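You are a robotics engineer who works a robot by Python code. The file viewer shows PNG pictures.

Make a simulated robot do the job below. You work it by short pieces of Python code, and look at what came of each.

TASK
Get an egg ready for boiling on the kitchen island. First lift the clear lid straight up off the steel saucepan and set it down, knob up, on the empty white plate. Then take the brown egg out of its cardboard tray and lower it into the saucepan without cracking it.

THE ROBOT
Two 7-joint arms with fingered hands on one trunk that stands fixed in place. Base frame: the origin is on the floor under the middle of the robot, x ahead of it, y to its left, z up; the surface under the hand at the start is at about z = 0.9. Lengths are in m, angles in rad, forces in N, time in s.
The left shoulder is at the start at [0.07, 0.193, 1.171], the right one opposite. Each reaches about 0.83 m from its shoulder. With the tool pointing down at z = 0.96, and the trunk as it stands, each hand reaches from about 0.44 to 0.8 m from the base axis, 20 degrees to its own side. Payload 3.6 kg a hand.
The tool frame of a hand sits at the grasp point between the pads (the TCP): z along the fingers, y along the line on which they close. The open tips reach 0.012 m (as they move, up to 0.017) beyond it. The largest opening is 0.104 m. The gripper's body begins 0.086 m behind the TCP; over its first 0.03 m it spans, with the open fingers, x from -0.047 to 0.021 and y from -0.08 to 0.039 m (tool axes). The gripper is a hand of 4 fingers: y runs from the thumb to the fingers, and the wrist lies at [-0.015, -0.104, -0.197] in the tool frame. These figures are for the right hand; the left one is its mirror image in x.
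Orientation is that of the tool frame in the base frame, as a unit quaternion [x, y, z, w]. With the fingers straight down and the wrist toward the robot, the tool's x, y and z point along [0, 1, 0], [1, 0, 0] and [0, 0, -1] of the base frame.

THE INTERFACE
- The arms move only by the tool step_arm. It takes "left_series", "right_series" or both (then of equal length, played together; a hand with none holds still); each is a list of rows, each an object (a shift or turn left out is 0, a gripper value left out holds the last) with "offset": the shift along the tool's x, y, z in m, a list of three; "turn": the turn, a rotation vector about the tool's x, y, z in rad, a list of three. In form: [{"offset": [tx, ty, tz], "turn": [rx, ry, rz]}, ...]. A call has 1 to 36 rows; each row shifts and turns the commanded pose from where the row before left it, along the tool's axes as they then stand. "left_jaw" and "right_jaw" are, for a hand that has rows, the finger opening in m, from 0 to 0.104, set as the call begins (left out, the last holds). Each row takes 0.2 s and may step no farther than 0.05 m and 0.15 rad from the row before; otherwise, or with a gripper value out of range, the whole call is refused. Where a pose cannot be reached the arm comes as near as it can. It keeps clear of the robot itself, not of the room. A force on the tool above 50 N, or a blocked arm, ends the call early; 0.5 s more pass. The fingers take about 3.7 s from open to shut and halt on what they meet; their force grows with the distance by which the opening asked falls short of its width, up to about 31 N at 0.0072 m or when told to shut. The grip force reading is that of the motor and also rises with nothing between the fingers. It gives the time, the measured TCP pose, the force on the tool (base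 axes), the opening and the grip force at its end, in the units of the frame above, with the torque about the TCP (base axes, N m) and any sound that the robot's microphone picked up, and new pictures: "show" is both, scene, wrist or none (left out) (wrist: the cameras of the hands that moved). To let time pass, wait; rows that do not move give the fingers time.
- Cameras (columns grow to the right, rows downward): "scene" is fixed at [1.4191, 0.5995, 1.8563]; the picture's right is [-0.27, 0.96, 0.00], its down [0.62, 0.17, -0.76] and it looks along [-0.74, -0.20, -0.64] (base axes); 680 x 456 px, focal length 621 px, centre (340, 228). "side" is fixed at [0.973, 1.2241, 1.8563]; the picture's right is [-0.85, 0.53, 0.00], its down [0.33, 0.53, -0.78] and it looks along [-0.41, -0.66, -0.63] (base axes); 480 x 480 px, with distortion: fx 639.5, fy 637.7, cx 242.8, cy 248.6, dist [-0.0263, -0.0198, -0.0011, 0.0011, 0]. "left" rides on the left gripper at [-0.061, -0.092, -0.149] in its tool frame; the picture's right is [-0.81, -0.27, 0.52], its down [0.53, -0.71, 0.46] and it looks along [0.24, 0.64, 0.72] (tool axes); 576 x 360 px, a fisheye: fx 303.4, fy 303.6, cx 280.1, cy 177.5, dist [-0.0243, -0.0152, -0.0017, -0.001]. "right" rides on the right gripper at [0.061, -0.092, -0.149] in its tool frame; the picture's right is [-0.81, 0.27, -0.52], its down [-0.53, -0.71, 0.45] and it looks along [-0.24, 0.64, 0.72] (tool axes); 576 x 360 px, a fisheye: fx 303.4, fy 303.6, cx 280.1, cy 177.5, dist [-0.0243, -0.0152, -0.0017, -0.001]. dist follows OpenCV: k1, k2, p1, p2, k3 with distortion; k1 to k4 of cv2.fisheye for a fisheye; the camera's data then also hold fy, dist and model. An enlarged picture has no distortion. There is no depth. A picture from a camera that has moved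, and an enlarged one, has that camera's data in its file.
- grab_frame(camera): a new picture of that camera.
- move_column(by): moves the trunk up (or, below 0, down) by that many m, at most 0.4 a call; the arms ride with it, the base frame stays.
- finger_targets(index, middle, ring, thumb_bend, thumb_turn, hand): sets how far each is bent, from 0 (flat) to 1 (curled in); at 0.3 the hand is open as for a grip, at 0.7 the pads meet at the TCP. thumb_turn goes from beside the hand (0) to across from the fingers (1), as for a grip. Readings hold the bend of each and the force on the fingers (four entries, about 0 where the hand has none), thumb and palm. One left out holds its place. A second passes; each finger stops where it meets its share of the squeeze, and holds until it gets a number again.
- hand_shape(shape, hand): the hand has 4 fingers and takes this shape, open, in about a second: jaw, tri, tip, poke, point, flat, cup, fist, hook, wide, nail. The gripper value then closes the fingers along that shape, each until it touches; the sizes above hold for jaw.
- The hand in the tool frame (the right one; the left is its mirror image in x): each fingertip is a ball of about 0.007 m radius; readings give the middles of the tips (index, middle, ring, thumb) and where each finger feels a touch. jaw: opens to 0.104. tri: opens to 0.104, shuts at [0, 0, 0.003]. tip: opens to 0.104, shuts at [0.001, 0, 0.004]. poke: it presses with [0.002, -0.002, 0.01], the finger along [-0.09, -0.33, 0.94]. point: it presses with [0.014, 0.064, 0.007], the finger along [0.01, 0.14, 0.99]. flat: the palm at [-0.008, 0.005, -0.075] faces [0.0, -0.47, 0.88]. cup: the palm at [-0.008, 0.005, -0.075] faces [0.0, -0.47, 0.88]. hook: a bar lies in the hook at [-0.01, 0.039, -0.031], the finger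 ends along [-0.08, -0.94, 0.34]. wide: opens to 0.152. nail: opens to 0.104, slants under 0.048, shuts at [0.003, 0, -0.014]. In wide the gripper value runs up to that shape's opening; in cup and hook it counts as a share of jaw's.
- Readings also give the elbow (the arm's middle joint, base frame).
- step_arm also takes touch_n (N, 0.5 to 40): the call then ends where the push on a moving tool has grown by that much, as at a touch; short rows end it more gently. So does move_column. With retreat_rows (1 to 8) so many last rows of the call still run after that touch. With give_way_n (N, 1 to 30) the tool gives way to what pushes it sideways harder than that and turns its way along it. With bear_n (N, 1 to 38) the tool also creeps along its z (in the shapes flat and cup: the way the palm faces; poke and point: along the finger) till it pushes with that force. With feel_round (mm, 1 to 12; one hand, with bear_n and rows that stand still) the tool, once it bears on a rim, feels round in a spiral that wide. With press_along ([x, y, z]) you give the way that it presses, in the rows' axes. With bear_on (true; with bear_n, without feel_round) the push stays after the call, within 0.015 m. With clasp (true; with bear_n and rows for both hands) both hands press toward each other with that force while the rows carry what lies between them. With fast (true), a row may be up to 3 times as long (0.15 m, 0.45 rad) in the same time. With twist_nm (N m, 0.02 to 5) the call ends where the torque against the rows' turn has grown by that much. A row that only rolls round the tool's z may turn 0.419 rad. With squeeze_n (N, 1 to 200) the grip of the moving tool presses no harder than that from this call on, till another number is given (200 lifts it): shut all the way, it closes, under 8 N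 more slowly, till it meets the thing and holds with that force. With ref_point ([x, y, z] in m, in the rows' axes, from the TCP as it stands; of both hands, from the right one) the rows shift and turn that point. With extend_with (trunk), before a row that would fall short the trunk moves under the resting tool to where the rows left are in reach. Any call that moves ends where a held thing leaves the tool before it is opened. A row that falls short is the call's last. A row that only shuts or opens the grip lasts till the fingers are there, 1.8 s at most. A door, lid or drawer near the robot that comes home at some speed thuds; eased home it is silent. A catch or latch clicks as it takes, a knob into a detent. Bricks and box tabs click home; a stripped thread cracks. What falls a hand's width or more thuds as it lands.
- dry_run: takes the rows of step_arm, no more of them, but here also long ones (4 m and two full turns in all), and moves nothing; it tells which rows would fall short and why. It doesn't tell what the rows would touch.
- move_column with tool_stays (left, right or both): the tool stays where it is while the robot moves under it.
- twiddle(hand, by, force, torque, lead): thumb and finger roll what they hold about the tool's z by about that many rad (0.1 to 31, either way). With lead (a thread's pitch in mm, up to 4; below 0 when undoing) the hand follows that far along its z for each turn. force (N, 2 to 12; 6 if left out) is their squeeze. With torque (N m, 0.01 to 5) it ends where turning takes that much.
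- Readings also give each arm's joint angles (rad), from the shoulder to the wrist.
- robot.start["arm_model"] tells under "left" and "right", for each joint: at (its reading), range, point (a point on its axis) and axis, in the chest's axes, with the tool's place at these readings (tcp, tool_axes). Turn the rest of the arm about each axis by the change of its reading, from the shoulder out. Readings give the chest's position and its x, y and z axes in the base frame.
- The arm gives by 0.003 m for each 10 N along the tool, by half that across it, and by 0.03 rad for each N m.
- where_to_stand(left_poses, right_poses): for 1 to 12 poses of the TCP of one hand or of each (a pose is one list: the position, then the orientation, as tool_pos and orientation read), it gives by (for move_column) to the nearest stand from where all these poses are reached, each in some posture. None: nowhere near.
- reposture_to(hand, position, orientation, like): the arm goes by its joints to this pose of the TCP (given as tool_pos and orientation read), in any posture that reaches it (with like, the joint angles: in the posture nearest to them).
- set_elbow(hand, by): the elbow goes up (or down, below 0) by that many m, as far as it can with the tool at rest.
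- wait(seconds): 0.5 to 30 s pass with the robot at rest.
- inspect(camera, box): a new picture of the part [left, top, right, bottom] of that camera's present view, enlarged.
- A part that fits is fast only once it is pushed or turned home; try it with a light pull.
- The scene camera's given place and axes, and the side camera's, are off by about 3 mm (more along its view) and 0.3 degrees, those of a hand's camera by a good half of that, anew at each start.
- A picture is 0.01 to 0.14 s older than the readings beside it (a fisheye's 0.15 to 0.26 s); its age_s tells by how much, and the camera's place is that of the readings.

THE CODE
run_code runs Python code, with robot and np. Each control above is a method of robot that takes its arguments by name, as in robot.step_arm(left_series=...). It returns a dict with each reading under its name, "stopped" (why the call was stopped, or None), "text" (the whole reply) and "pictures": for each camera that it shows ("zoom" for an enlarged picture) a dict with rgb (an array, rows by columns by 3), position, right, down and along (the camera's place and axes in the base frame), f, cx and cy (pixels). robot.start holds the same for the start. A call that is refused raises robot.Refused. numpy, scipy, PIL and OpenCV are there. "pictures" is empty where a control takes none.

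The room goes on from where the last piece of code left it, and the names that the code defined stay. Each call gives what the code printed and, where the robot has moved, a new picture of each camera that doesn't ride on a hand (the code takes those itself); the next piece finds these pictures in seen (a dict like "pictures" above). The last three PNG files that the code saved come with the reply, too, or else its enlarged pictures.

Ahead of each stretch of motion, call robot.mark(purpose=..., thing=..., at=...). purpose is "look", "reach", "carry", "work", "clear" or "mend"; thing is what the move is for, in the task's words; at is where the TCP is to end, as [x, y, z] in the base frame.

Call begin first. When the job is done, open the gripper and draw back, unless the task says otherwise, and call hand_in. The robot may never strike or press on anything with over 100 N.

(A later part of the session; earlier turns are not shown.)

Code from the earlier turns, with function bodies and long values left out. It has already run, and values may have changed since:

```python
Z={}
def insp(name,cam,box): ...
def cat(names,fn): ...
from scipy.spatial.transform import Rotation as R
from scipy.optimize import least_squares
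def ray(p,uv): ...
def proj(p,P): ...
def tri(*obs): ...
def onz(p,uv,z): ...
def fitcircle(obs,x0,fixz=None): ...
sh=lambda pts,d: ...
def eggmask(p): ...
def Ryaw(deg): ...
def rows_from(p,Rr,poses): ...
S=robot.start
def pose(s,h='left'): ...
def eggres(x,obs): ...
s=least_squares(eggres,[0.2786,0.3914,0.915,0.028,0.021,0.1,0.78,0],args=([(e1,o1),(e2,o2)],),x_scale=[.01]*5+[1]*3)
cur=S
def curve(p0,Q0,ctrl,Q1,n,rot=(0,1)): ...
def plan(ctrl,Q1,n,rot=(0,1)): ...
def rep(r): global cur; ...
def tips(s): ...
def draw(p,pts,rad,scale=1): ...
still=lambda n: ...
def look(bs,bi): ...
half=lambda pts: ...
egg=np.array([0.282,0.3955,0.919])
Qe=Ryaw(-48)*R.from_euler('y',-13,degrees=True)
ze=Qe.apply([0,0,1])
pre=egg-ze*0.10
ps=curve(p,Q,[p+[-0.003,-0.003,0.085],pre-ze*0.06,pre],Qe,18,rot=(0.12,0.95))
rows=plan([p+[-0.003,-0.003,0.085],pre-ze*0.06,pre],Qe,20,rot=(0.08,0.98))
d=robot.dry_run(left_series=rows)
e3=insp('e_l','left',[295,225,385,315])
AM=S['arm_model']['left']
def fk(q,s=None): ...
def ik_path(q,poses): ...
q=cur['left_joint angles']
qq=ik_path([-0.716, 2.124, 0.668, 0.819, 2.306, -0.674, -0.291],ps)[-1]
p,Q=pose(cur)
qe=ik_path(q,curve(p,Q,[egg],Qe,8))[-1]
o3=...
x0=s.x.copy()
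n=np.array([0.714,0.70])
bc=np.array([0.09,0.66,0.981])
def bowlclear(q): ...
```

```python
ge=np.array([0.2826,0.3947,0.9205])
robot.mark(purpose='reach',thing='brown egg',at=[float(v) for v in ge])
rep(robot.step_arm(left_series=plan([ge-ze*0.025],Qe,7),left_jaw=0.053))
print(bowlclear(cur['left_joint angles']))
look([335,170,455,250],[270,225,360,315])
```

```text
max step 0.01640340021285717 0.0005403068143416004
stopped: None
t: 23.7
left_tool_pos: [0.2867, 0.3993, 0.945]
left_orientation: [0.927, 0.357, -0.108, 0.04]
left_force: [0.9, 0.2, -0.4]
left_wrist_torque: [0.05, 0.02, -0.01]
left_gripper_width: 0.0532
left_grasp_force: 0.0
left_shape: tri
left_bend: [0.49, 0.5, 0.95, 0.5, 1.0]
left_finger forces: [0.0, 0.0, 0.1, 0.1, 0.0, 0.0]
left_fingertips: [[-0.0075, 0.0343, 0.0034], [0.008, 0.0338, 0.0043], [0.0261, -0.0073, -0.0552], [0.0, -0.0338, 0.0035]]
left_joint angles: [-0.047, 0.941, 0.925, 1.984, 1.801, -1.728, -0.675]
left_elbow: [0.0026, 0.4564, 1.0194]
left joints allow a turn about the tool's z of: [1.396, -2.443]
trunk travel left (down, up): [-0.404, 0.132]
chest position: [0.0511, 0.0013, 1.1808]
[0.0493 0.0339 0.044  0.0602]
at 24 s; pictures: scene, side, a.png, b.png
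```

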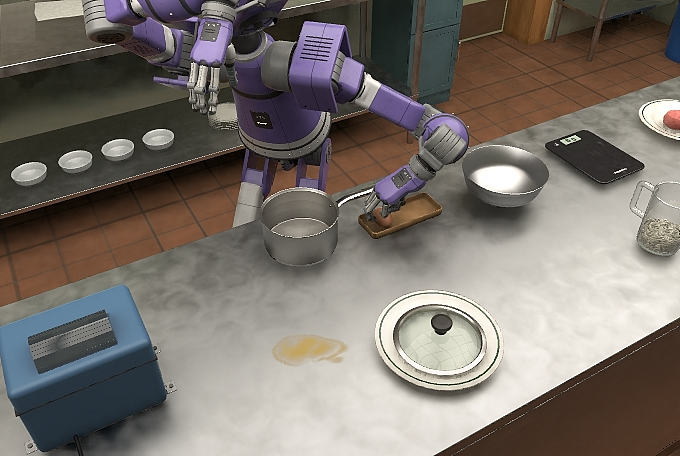

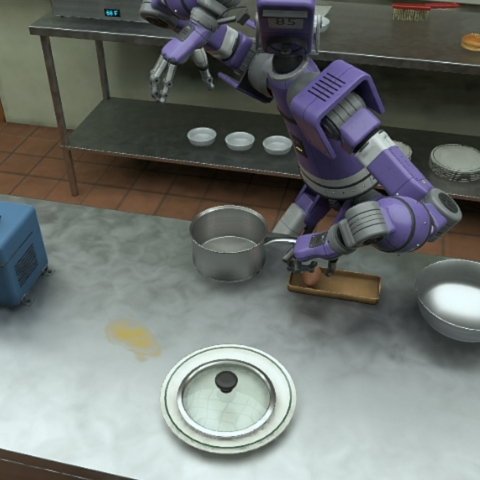

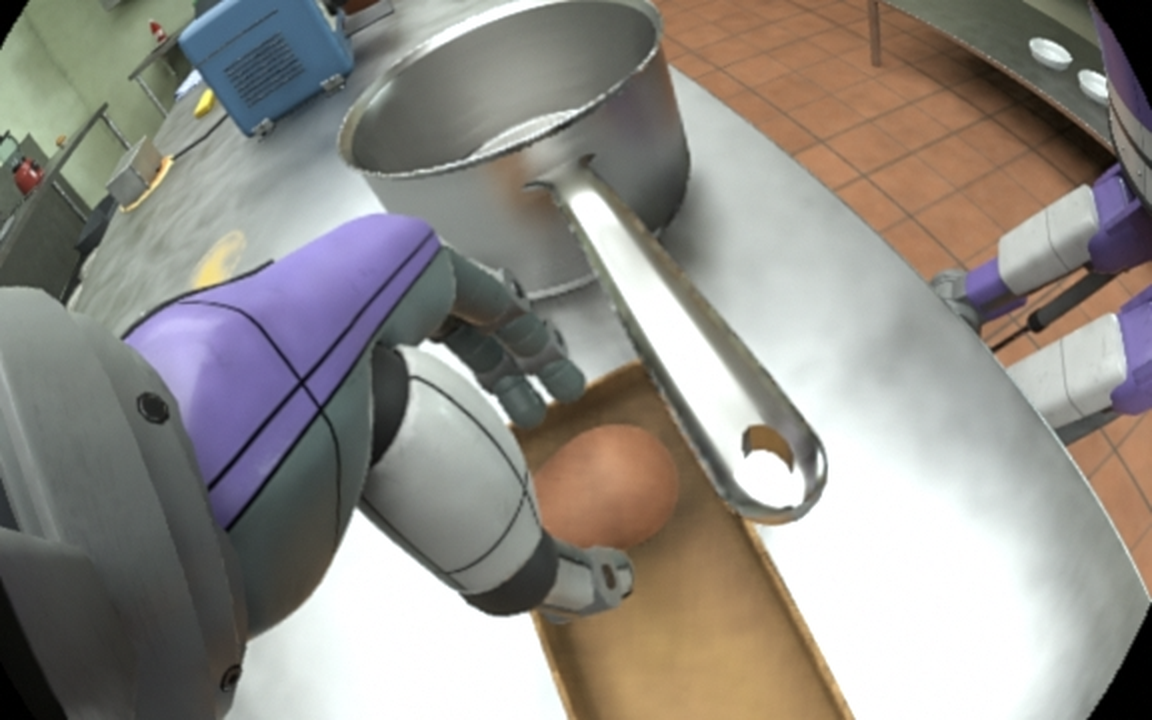

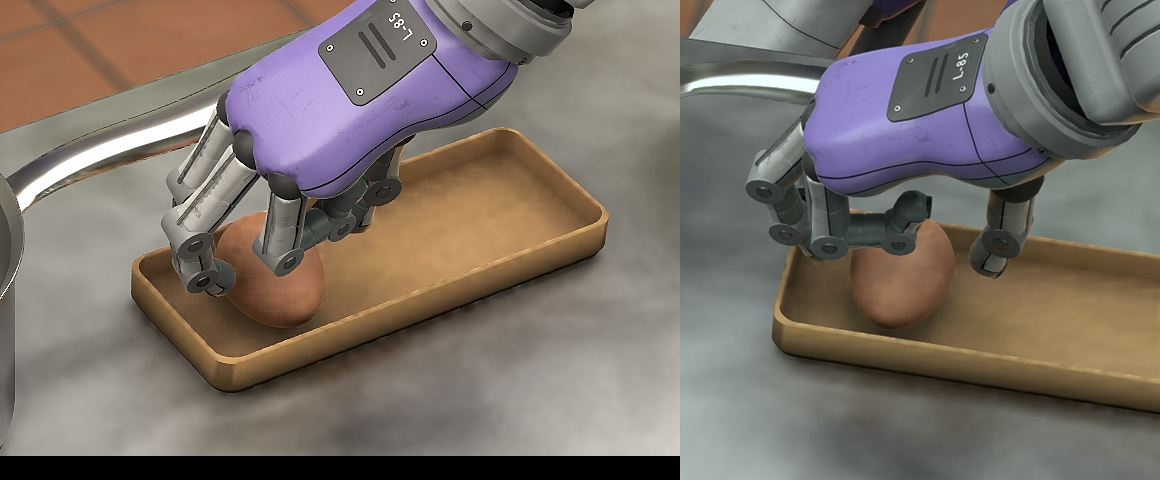

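```python
o4=half([(540,470),(570,440),(615,423),(655,438),(679,485),(665,525),(630,546),(590,547)])
f=lambda v:eggres(np.r_[v[:3],x0[3:6],v[3],x0[7]],[(e3,o3),(Z['l'],o4)])
t=least_squares(f,[0.283,0.396,0.918,0.7],x_scale=[.01,.01,.01,1]);print(t.x,np.abs(t.fun).max())
print(Qe.inv().apply(t.x[:3]-ge))
print('pot floor',fitcircle([(Z['pot_sc'],[(140,267),(240,233),(338,256),(190,241),(290,238)]),(Z['pot_si'],[(120,252),(216,226),(312,249),(165,232),(265,231)])],[0.393,0.223,0.9,0.082]))
for z in (0.895,0.9,0.905):
    print(z,[round(float(np.linalg.norm(onz(Z['pot_sc'],uv,z)[:2]-[0.3926,0.223])),4) for uv in [(140,267),(190,241),(240,233),(290,238),(338,256)]])
```

```text
[0.2851 0.3948 0.9163 0.6869] 0.0029839764841497413
[0.0029 0.0016 0.0037]
pot floor (array([0.3895, 0.2216, 0.8943, 0.0826]), np.float64(0.003222768882921598))
0.895 [0.0862, 0.0882, 0.0878, 0.0858, 0.0841]
0.9 [0.0818, 0.0825, 0.0816, 0.08, 0.0796]
0.905 [0.0777, 0.0768, 0.0755, 0.0744, 0.0754]
at 24 s; pictures: none, as the robot has not moved
```

```python
ge=np.array([0.2832,0.3938,0.920])
robot.mark(purpose='reach',thing='brown egg',at=[float(v) for v in ge])
rep(robot.step_arm(left_series=plan([ge],Qe,6),touch_n=3))
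if cur['stopped'] is None:
    rep(robot.step_arm(left_series=still(2),left_jaw=0.0,squeeze_n=4))
look([335,170,455,250],[270,225,360,315])
```

```text
max step 0.006459005341381886 0.0013130098627402382
stopped: stopped in row 6 (left hand): the force on the tool changed by as much as was asked; the commanded pose now lies on the row's line, as far along as the tool got
t: 25.7
left_tool_pos: [0.2834, 0.3932, 0.9243]
left_orientation: [0.928, 0.357, -0.102, 0.041]
left_force: [-0.9, 1.0, 1.5]
left_wrist_torque: [-0.02, -0.01, 0.02]
left_gripper_width: 0.0526
left_grasp_force: 0.1
left_shape: tri
left_bend: [0.49, 0.49, 0.95, 0.5, 1.0]
left_finger forces: [0.0, 0.7, 0.0, 0.0, 0.1, 0.0]
left_fingertips: [[-0.0075, 0.0343, 0.0034], [0.008, 0.0338, 0.0043], [0.0261, -0.0073, -0.0552], [0.0007, -0.0352, 0.0031]]
left_touch: [-, [0.0101, 0.0464, 0.0013], -, -]
left_joint angles: [-0.063, 0.894, 0.895, 2.002, 1.759, -1.696, -0.712]
left_elbow: [-0.0062, 0.4508, 1.0106]
left joints allow a turn about the tool's z of: [1.571, -1.396]
trunk travel left (down, up): [-0.404, 0.132]
chest position: [0.051, 0.0013, 1.1808]
stopped in row 6 (left hand): the force on the tool changed by as much as was asked; the commanded pose now lies on the row's line, as far along as the tool got
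at 26 s; pictures: scene, side, a.png, b.png
```

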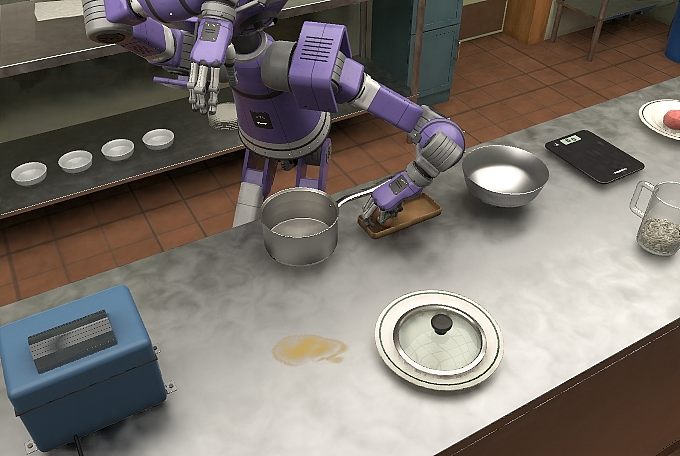

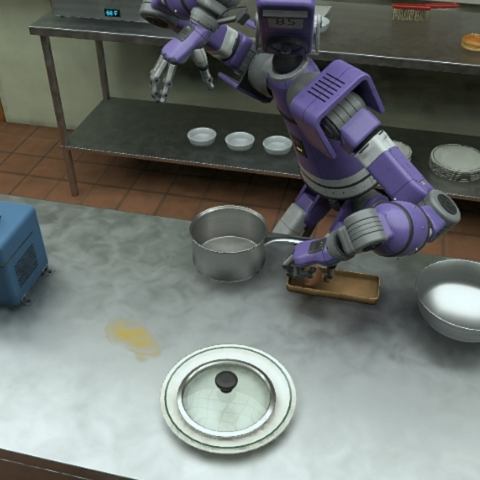

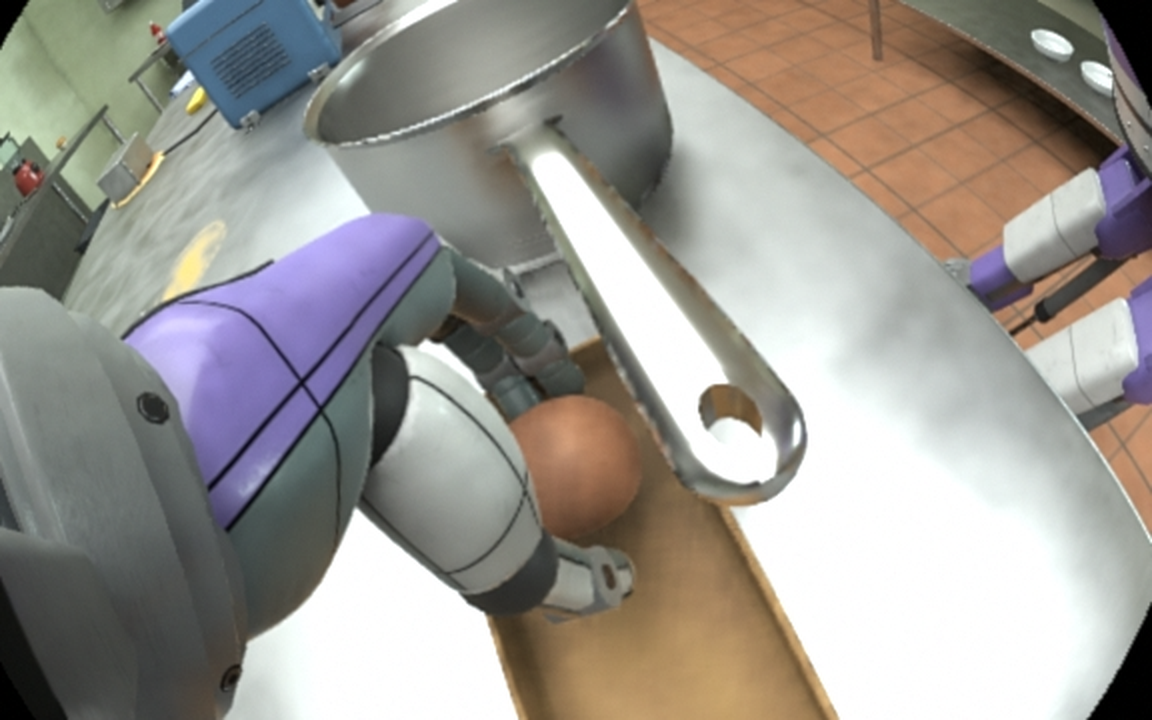

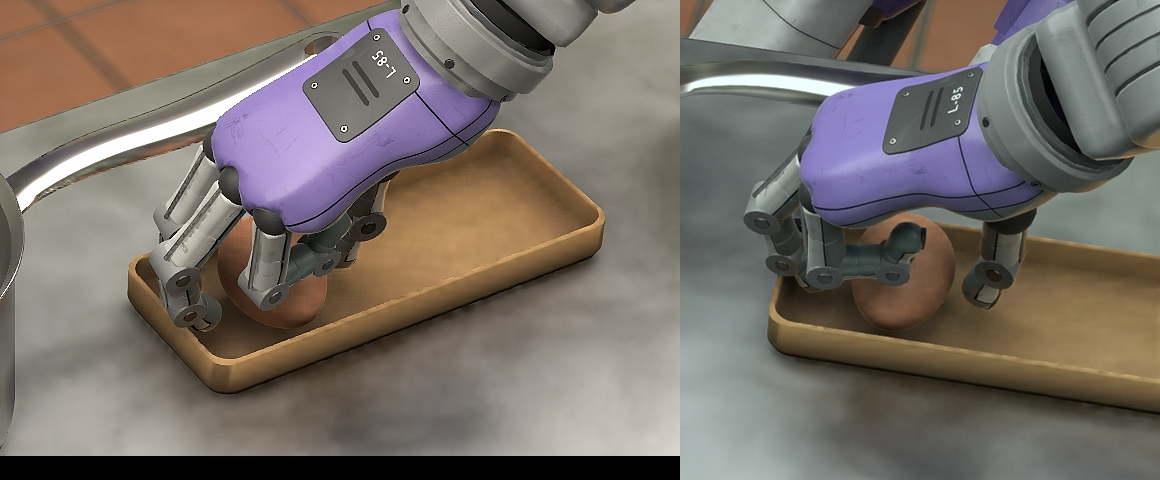

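```python
o5=half([(512,423),(545,401),(580,395),(615,410),(642,460),(632,498),(603,526),(570,539)])
p,Q=pose(cur)
for zz in (0.916,0.918):
    f=lambda v:eggres(np.r_[v[:2],zz,x0[3:6],0.7,x0[7]],[(Z['l'],o5)])
    t=least_squares(f,[0.283,0.396],x_scale=[.01,.01]);print(t.x,np.abs(t.fun).max(),t.fun.mean(),Q.inv().apply(np.r_[t.x,zz]-p))
print(tips(cur),p+Q.apply([0.0101,0.0464,0.0013]))
print(robot.dry_run(left_series=still(1))['text'])
```

```text
[0.2901 0.393 ] 0.0009848092158207596 0.0004355076780373023 [0.0065 0.0046 0.0071]
[0.2893 0.3938] 0.0007425679823898517 0.0002548925868637648 [0.006  0.0035 0.0051]
[[0.3004 0.3623 0.9227]
 [0.3112 0.3727 0.9185]
 [0.3062 0.4239 0.9724]
 [0.2598 0.4193 0.921 ]] [0.3216 0.3652 0.921 ]
every row is in reach
left fingertips at the last pose, as now bent (base frame): [[0.299, 0.362, 0.922], [0.312, 0.373, 0.918], [0.306, 0.423, 0.972], [0.259, 0.419, 0.921]]
at 26 s; pictures: scene, side
```

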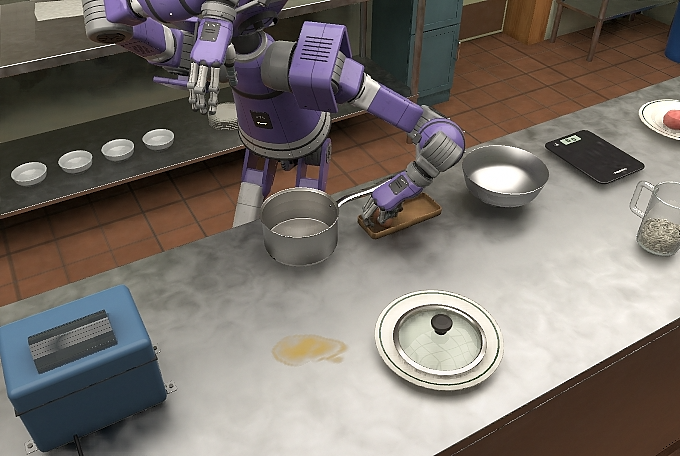

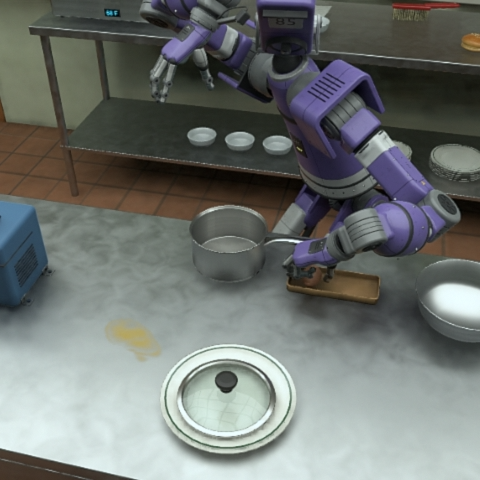

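```python
p,Q=pose(cur)
ge=p+Q.apply([0.0022,0,0.0035])
robot.mark(purpose='reach',thing='brown egg',at=[float(v) for v in ge])
rep(robot.step_arm(left_series=plan([ge],Q,3),left_jaw=0.047,squeeze_n=4))
if cur['stopped'] is None and cur['left_force'][2]<4:
    rep(robot.step_arm(left_series=still(2),left_jaw=0.0,squeeze_n=4))
look([335,170,455,250],[270,225,360,315])
```

```text
max step 0.0020670026608594315 0.0
stopped: None
t: 27.2
left_tool_pos: [0.2854, 0.3945, 0.9216]
left_orientation: [0.928, 0.357, -0.101, 0.043]
left_force: [-0.1, 0.6, 4.7]
left_wrist_torque: [-0.13, -0.18, -0.02]
left_gripper_width: 0.0454
left_grasp_force: 0.1
left_shape: tri
left_bend: [0.52, 0.52, 0.95, 0.53, 1.0]
left_finger forces: [0.0, 4.5, 0.0, 0.1, 0.0, 0.1]
left_fingertips: [[-0.0076, 0.0301, 0.0044], [0.0091, 0.0295, 0.0036], [0.0252, -0.0071, -0.0559], [-0.0008, -0.031, 0.0034]]
left_touch: [-, [0.0099, 0.0458, -0.0001], -, -]
left_joint angles: [-0.061, 0.888, 0.89, 2.0, 1.756, -1.691, -0.723]
left_elbow: [-0.0073, 0.4526, 1.0077]
left joints allow a turn about the tool's z of: [1.571, -1.396]
trunk travel left (down, up): [-0.404, 0.132]
chest position: [0.0508, 0.0012, 1.1808]
at 27 s; pictures: scene, side, a.png, b.png
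```

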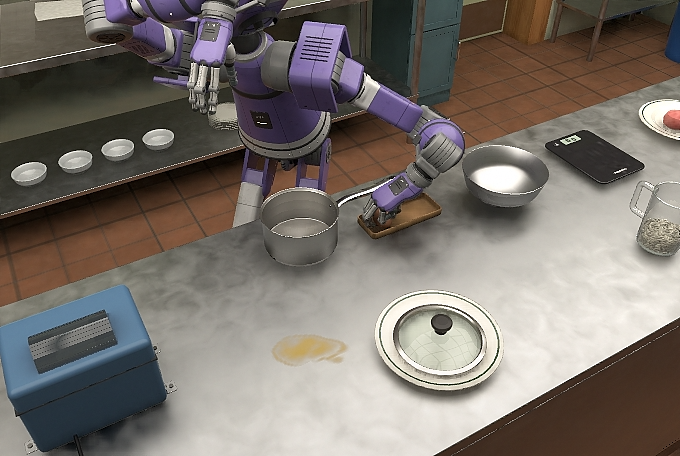

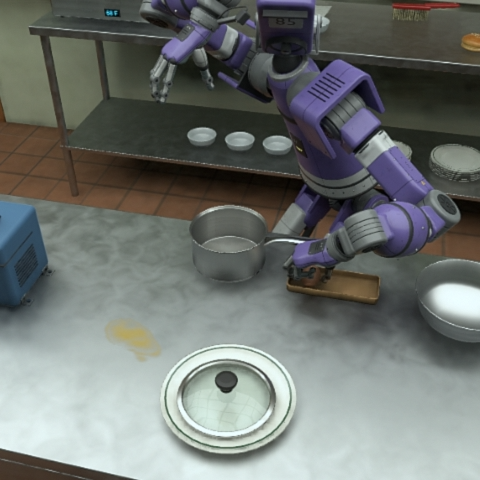

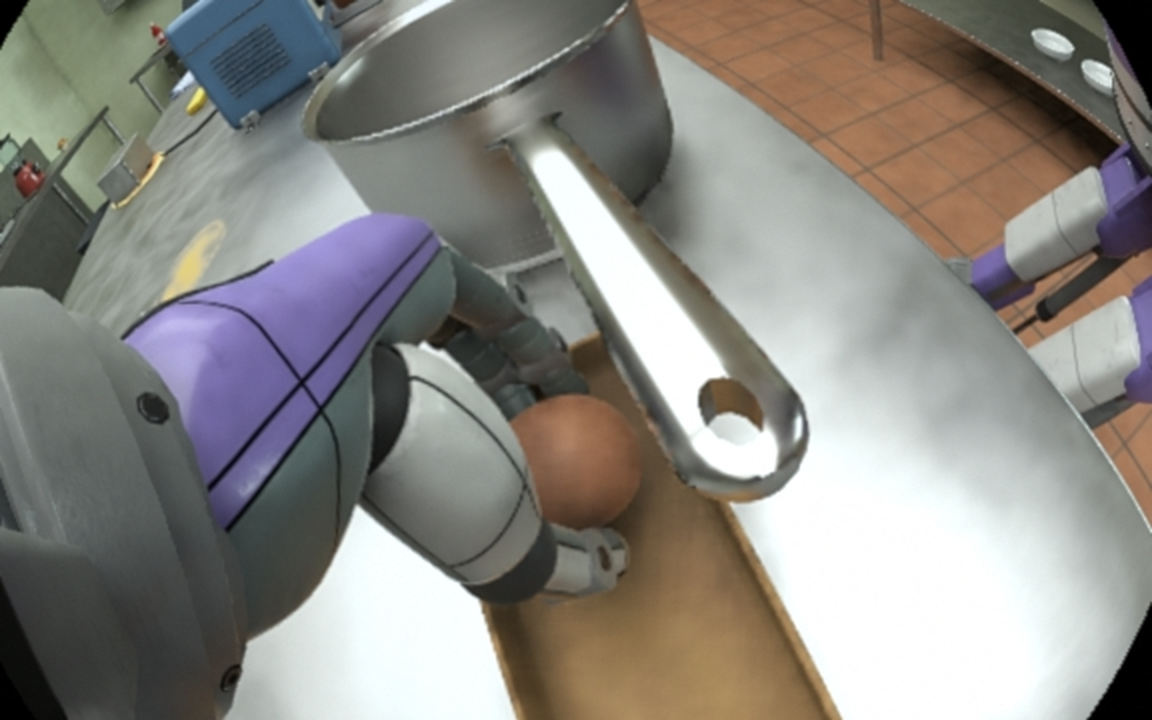

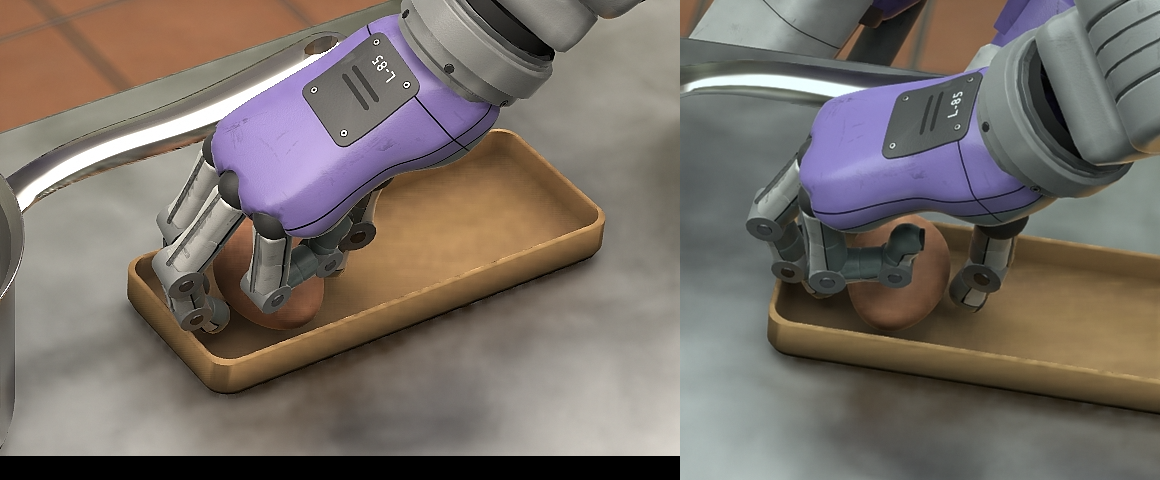

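```python
p,Q=pose(cur)
rows=rows_from(p,Q,[(p+[0,0,0.0015],Q)])+still(3)
rep(robot.step_arm(left_series=rows,left_jaw=0.0,squeeze_n=4))
look([335,170,455,250],[270,225,360,315])
```

```text
stopped: None
t: 28.5
left_tool_pos: [0.2838, 0.3947, 0.9206]
left_orientation: [0.928, 0.357, -0.102, 0.041]
left_force: [0.1, -0.1, -0.4]
left_mean force: [0.08, -0.06, 0.01]
left_wrist_torque: [-0.02, -0.01, -0.03]
left_gripper_width: 0.0347
left_grasp_force: 3.2
left_shape: tri
left_bend: [0.57, 0.58, 0.97, 0.56, 1.0]
left_finger forces: [2.2, 0.9, 0.0, 0.0, 3.3, 0.1]
left_fingertips: [[-0.009, 0.024, 0.0042], [0.009, 0.0225, 0.0043], [0.0251, -0.0073, -0.0572], [0.0003, -0.0283, 0.0029]]
left_touch: [[-0.0082, 0.019, 0.0022], [0.0076, 0.0182, 0.002], -, [-0.0006, -0.0212, 0.0016]]
left_joint angles: [-0.063, 0.89, 0.887, 1.998, 1.752, -1.691, -0.721]
left_elbow: [-0.0073, 0.4526, 1.0077]
left joints allow a turn about the tool's z of: [1.571, -1.396]
trunk travel left (down, up): [-0.404, 0.132]
chest position: [0.0511, 0.0013, 1.1808]
at 28 s; pictures: scene, side, a.png, b.png
```

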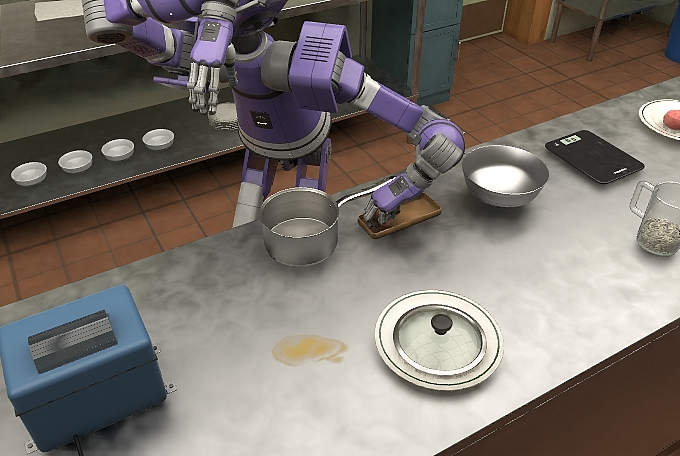

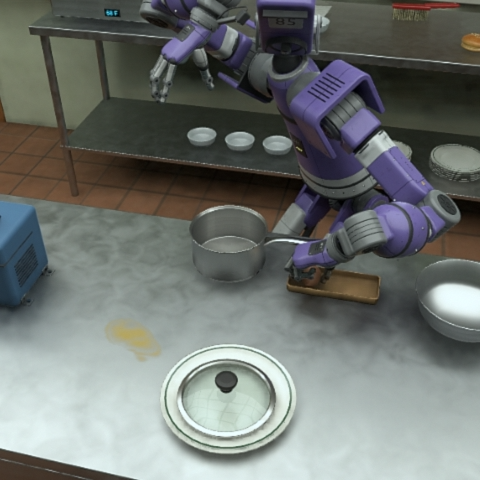

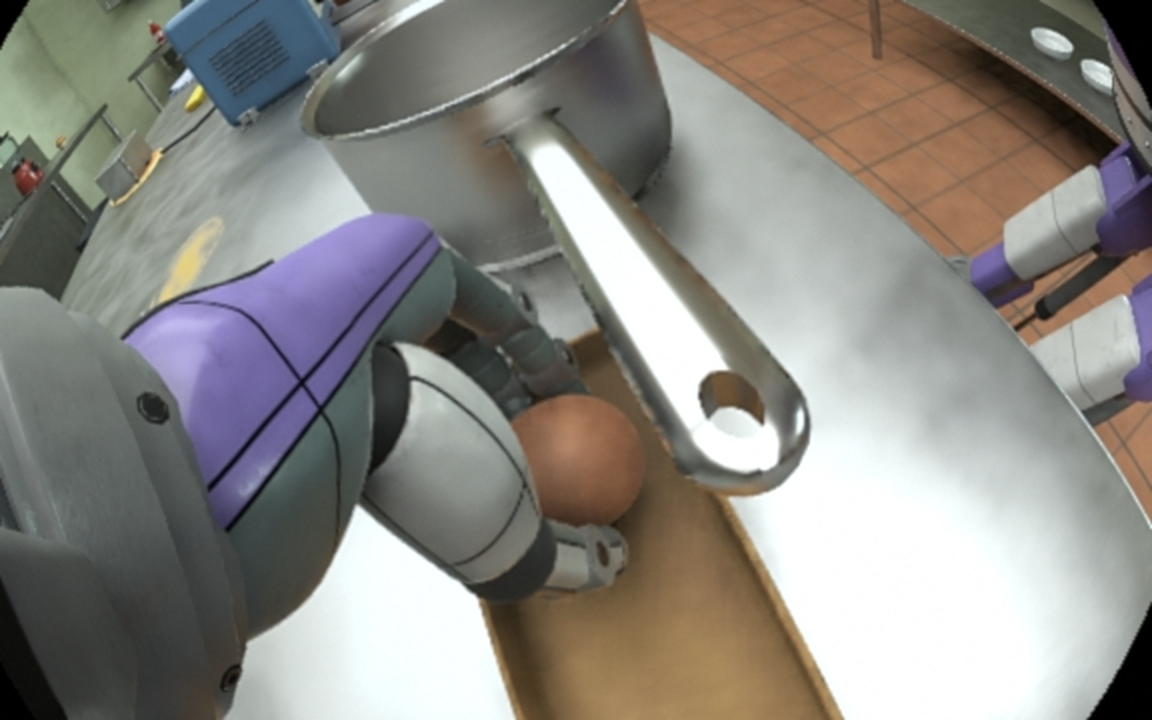

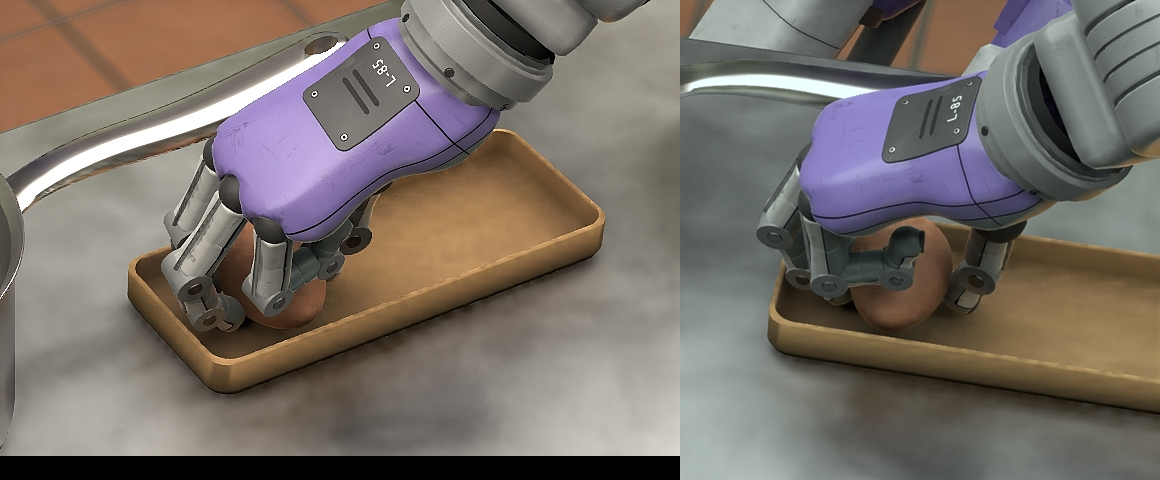

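```python
pc=np.array([0.396,0.226]);tp=pc-0.007*np.array([0.743,0.669])
p,Q=pose(cur);g0=p.copy()
hand_pts=[((0.003,0,0.003),0.024),((0.015,0,0.0),0.019),((0.009,0.036,-0.003),0.011),((-0.009,0.036,-0.003),0.011),((0.01,0.05,-0.025),0.012),((-0.012,0.05,-0.025),0.012),((0.03,0.03,-0.028),0.012),((0,-0.03,0),0.011),((0,-0.045,-0.05),0.018),((0,-0.055,-0.085),0.024)]
rimP=np.array([[*(pc+0.087*np.array([np.cos(a),np.sin(a)])),z] for a in np.linspace(0,6.283,120) for z in (0.99,0.97,0.95,0.93)])
hP=np.array([[*(pc+t*np.array([-0.705,0.709])+w*n),0.998] for t in np.linspace(0.1,0.255,40) for w in (-0.012,0,0.012)])
def clear(poses):
    out=[]
    for P,Qq in poses:
        out.append([min(np.linalg.norm(O-(P+Qq.apply(h)),axis=1).min()-r for h,r in hand_pts) for O in (rimP,hP)])
    return np.array(out)
p1=g0-ze*0.02
ctrl=[g0-ze*0.09,g0-ze*0.145,(*tp,1.062),(*tp,1.0)]
ps=curve(p1,Q,ctrl,Qe,22);c=clear(ps);print(c.min(0),clear([(np.r_[tp,z],Qe) for z in (0.98,0.96,0.94,0.922)]).T)
d=robot.dry_run(left_series=rows_from(p,Q,[(p1,Q)]+ps+[(np.r_[tp,0.918],Qe)]));print(d['text'])
if 'every row is in reach' in d['text'] and c.min()>0.008:
    robot.mark(purpose='carry',thing='brown egg',at=[float(tp[0]),float(tp[1]),0.923])
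    rep(robot.step_arm(left_series=plan([p1],Q,4)))
    ff=cur['left_finger forces']
    if cur['stopped'] is None and cur['left_gripper_width']>0.033 and ff[4]>2.4 and min(ff[0],ff[1])>0.4:
        rep(robot.step_arm(left_series=plan(ctrl,Qe,22)))
    look([240,130,440,264],[180,150,340,310])
```

```text
[0.0365 0.0178] [[0.0263 0.0235 0.021  0.0101]
 [0.0454 0.0385 0.028  0.0222]]
every row is in reach
left fingertips at the last pose, as now bent (base frame): [[0.399, 0.196, 0.917], [0.412, 0.209, 0.913], [0.414, 0.251, 0.97], [0.373, 0.239, 0.916]]
max step 0.007071067811865436 0.0
stopped: None
t: 29.7
left_tool_pos: [0.2873, 0.3975, 0.9407]
left_orientation: [0.928, 0.357, -0.102, 0.041]
left_force: [-0.2, 0.5, 0.1]
left_wrist_torque: [0.03, 0.02, -0.01]
left_gripper_width: 0.0333
left_grasp_force: 3.5
left_shape: tri
left_bend: [0.58, 0.59, 0.99, 0.56, 1.0]
left_finger forces: [2.2, 1.0, 0.0, 0.0, 3.3, 0.0]
left_fingertips: [[-0.0095, 0.0221, 0.0039], [0.0085, 0.0217, 0.005], [0.0256, -0.0064, -0.0624], [-0.0001, -0.0257, 0.0026]]
left_touch: [[-0.0085, 0.0182, 0.0018], [0.0073, 0.0168, 0.0011], -, [-0.001, -0.0203, 0.0015]]
left_joint angles: [-0.047, 0.927, 0.92, 1.997, 1.789, -1.717, -0.681]
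left_elbow: [0.0016, 0.4568, 1.0167]
left joints allow a turn about the tool's z of: [1.396, -1.571]
trunk travel left (down, up): [-0.404, 0.132]
chest position: [0.0511, 0.0013, 1.1808]
max step 0.024881366895202862 0.0005452506639155727
stopped: None
t: 34.4
left_tool_pos: [0.3906, 0.2205, 0.9995]
left_orientation: [0.927, 0.356, -0.108, 0.043]
left_force: [0.4, 0.5, -0.2]
left_wrist_torque: [0.0, 0.01, 0.01]
left_gripper_width: 0.0333
left_grasp_force: 3.6
left_shape: tri
left_bend: [0.58, 0.59, 1.0, 0.56, 1.0]
left_finger forces: [2.1, 1.2, 0.2, 0.0, 3.4, 0.0]
left_fingertips: [[-0.0095, 0.0221, 0.0039], [0.0085, 0.0217, 0.005], [0.0254, -0.0054, -0.0637], [-0.0001, -0.0257, 0.0026]]
left_touch: [[-0.0076, 0.0187, 0.002], [0.0069, 0.0174, 0.0013], -, [-0.0006, -0.0191, 0.0016]]
left_joint angles: [-0.086, 1.724, 0.562, 2.178, 2.028, -0.885, -0.218]
left_elbow: [0.126, 0.4993, 1.21]
left joints allow a turn about the tool's z of: [3.142, -2.967]
trunk travel left (down, up): [-0.404, 0.132]
chest position: [0.0511, 0.0013, 1.1808]
at 34 s; pictures: scene, side, a.png, b.png
```

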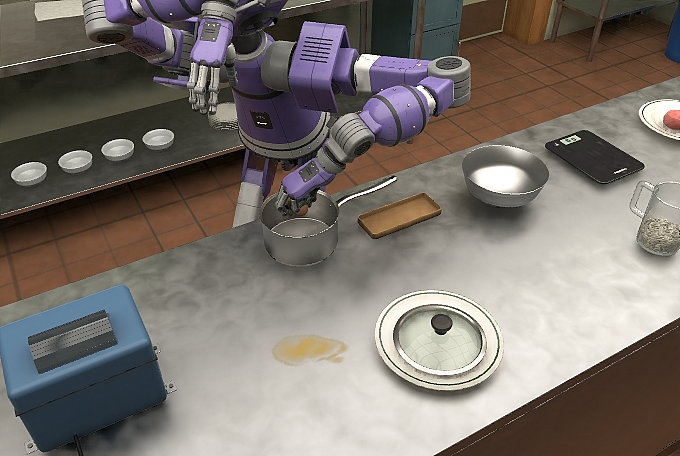

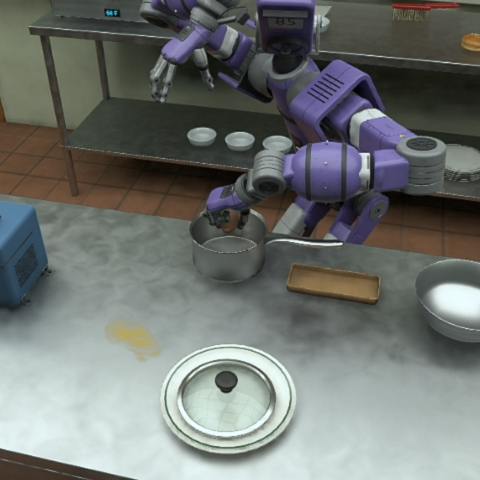

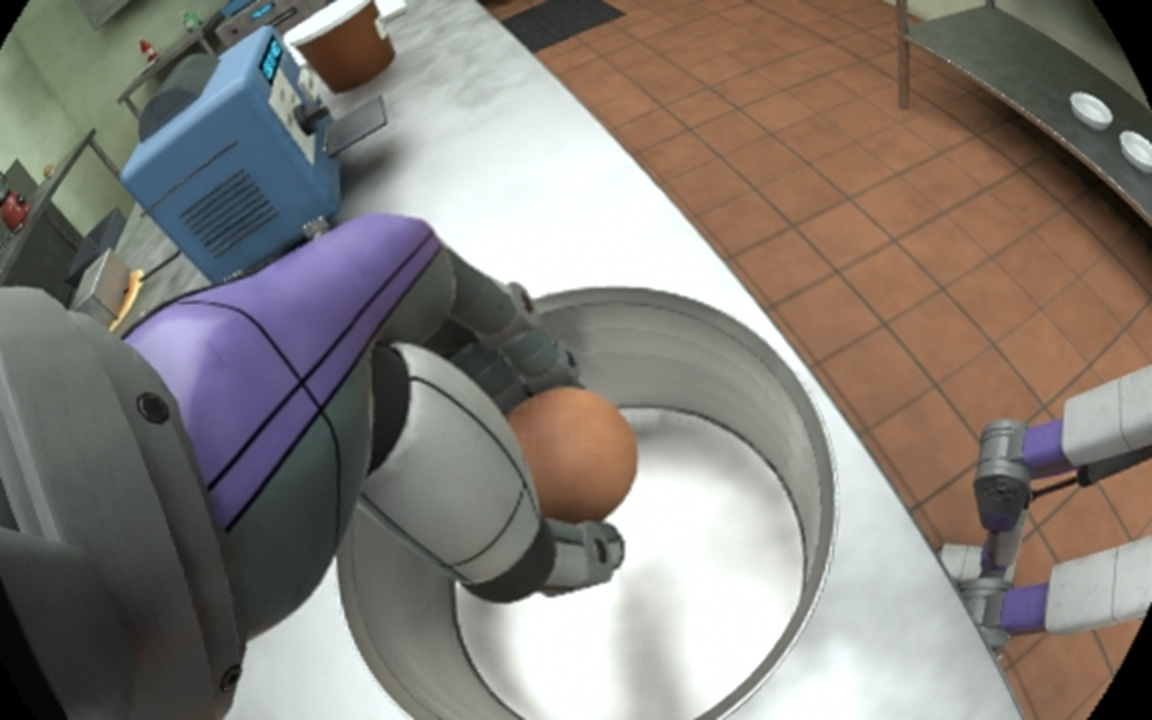

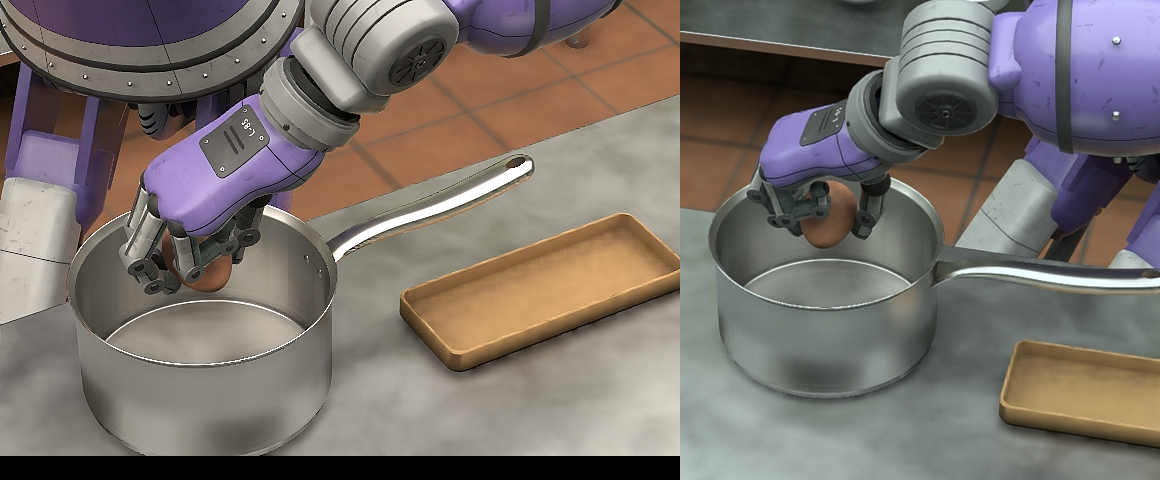

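```python
Z['lp']=Z['l']
rim_l=half([(620,286),(720,308),(800,380),(839,500),(815,615),(745,705),(337,560),(365,660)])
fl_l=half([(650,407),(720,425),(775,472),(805,560),(790,630),(456,610),(485,685)])
print('rim',fitcircle([(Z['lp'],rim_l),(Z['le'],half([(424,210),(620,74),(722,135),(540,272),(490,120),(670,218)]))],[0.396,0.226,0.988,0.088]))
for z in (0.896,0.9,0.904,0.908):
    print(z,fitcircle([(Z['lp'],fl_l)],[0.396,0.226,z,0.082],fixz=z))
o6=half([(508,416),(540,394),(575,387),(610,402),(638,455),(628,493),(603,520)])
p,Q=pose(cur)
f=lambda v:eggres(np.r_[v[:3],x0[3:6],0.7,x0[7]],[(Z['lp'],o6)])
t=least_squares(f,p,x_scale=[.01,.01,.01]);print(t.x-p,np.abs(t.fun).max())
```

```text
rim (array([0.3928, 0.2282, 0.9888, 0.0877]), np.float64(0.0024151004991060515))
0.896 (array([0.3965, 0.2265, 0.8965, 0.0838]), np.float64(0.0005706896660336164))
0.9 (array([0.3951, 0.2272, 0.9007, 0.0826]), np.float64(0.0005619969156340776))
0.904 (array([0.3938, 0.228 , 0.9045, 0.0813]), np.float64(0.0005533024389421243))
0.908 (array([0.3925, 0.2287, 0.908 , 0.08  ]), np.float64(0.0005446103405974539))
[0.0041 0.0031 0.0008] 0.0007489674391742281
at 34 s; pictures: none, as the robot has not moved
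```

```python
p,Q=pose(cur)
tp=np.array([0.3925,0.2195])
zs=[p[2]-0.002]+list(np.linspace(p[2]-0.006,0.939,12))+[0.9355,0.933,0.931]+list(np.arange(0.930,0.9155,-0.001))
ps=[(np.r_[p[:2]+(tp-p[:2])*min(1,(i+1)/6),z],Q) for i,z in enumerate(zs)]
robot.mark(purpose='carry',thing='brown egg',at=[float(tp[0]),float(tp[1]),0.922])
rep(robot.step_arm(left_series=rows_from(p,Q,ps),touch_n=1.8))
look([240,150,420,271],[180,160,310,290])
```

```text
stopped: stopped in row 31 (left hand): the force on the tool changed by as much as was asked; the commanded pose now lies on the row's line, as far along as the tool got
t: 41.2
left_tool_pos: [0.3928, 0.2216, 0.9189]
left_orientation: [0.927, 0.356, -0.108, 0.043]
left_force: [0.4, 0.6, -0.7]
left_wrist_torque: [-0.03, -0.03, 0.0]
left_gripper_width: 0.0334
left_grasp_force: 3.9
left_shape: tri
left_bend: [0.58, 0.59, 1.0, 0.56, 1.0]
left_finger forces: [2.1, 2.3, 0.1, 0.0, 3.6, 0.1]
left_fingertips: [[-0.0095, 0.0221, 0.0039], [0.0091, 0.0215, 0.0026], [0.0254, -0.0054, -0.0637], [-0.0001, -0.0257, 0.0026]]
left_touch: [[-0.0082, 0.0179, 0.0022], [0.0086, 0.0173, 0.0052], -, [-0.0012, -0.0193, 0.0005]]
left_joint angles: [-0.344, 1.772, 0.524, 2.149, 1.955, -0.641, -0.321]
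left_elbow: [0.1436, 0.4965, 1.2039]
left joints allow a turn about the tool's z of: [3.142, -2.967]
trunk travel left (down, up): [-0.405, 0.132]
chest position: [0.0509, 0.0013, 1.1812]
stopped in row 31 (left hand): the force on the tool changed by as much as was asked; the commanded pose now lies on the row's line, as far along as the tool got
at 41 s; pictures: scene, side, a.png, b.png
```

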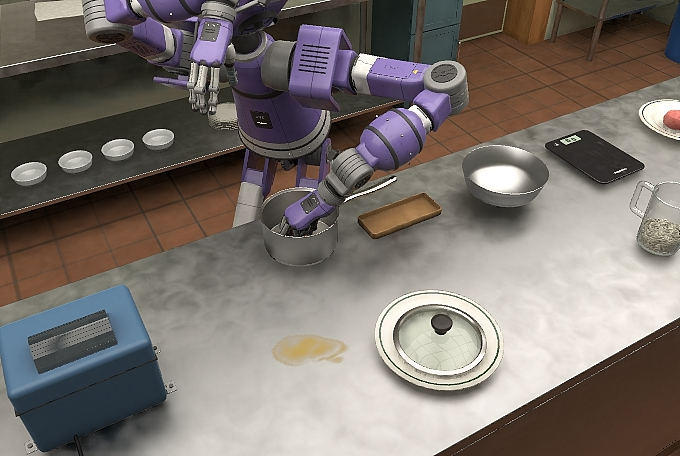

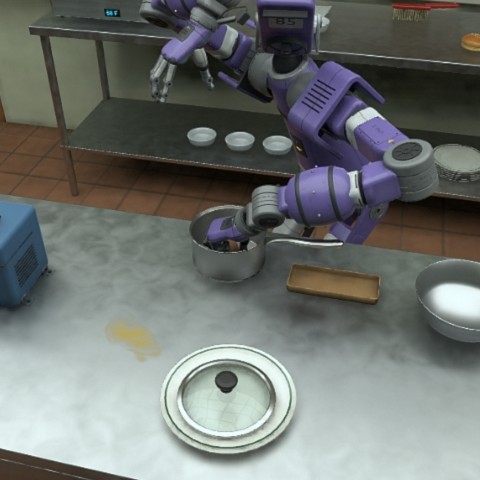

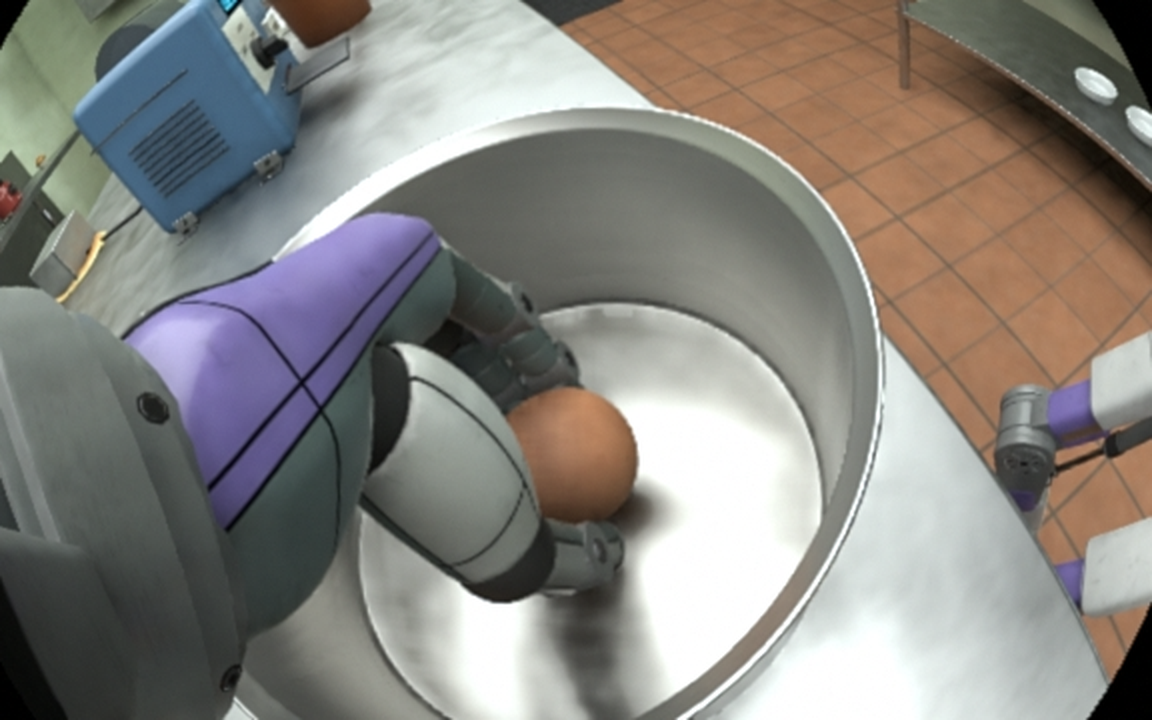

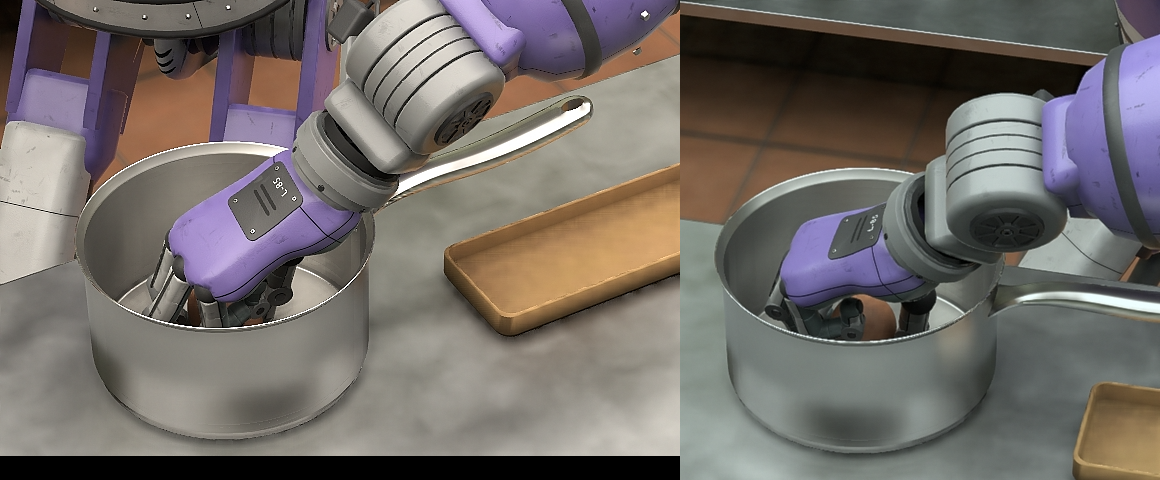

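```python
fl2=half([(560,308),(620,302),(700,318),(770,368),(812,440),(822,510),(359,550),(372,630),(420,700)])
print('floor',fitcircle([(Z['lp'],fl_l),(Z['l'],fl2)],[0.396,0.226,0.9,0.082]))
rim2=half([(600,106),(720,123),(820,195),(886,360),(860,520),(780,640),(400,165),(300,232)])
print('rim',fitcircle([(Z['lp'],rim_l),(Z['l'],rim2)],[0.396,0.226,0.988,0.088]))
rep(robot.wait(seconds=0.5))
```

```text
floor (array([0.3919, 0.2286, 0.9106, 0.0789]), np.float64(0.00130943782898639))
rim (array([0.3906, 0.2293, 0.9936, 0.0846]), np.float64(0.0020767086144221902))
stopped: None
t: 41.7
left_tool_pos: [0.3928, 0.2216, 0.9189]
left_orientation: [0.927, 0.356, -0.108, 0.043]
left_force: [-0.2, 0.0, -0.2]
left_mean force: [0.11, -0.31, 0.43]
left_wrist_torque: [-0.01, -0.05, 0.0]
left_gripper_width: 0.0334
left_grasp_force: 3.8
left_shape: tri
left_bend: [0.58, 0.59, 1.0, 0.56, 1.0]
left_finger forces: [2.1, 2.3, 0.0, 0.0, 3.7, 0.1]
left_fingertips: [[-0.0095, 0.0221, 0.0039], [0.0091, 0.0215, 0.0026], [0.0254, -0.0054, -0.0637], [-0.0001, -0.0257, 0.0026]]
left_touch: [[-0.0081, 0.0178, 0.0019], [0.01, 0.0177, 0.0052], -, [-0.0005, -0.0201, 0.0017]]
left_joint angles: [-0.344, 1.773, 0.524, 2.149, 1.955, -0.641, -0.321]
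left_elbow: [0.1426, 0.4956, 1.2051]
trunk travel left (down, up): [-0.405, 0.132]
chest position: [0.0509, 0.0013, 1.1812]
at 42 s; pictures: scene, side
```

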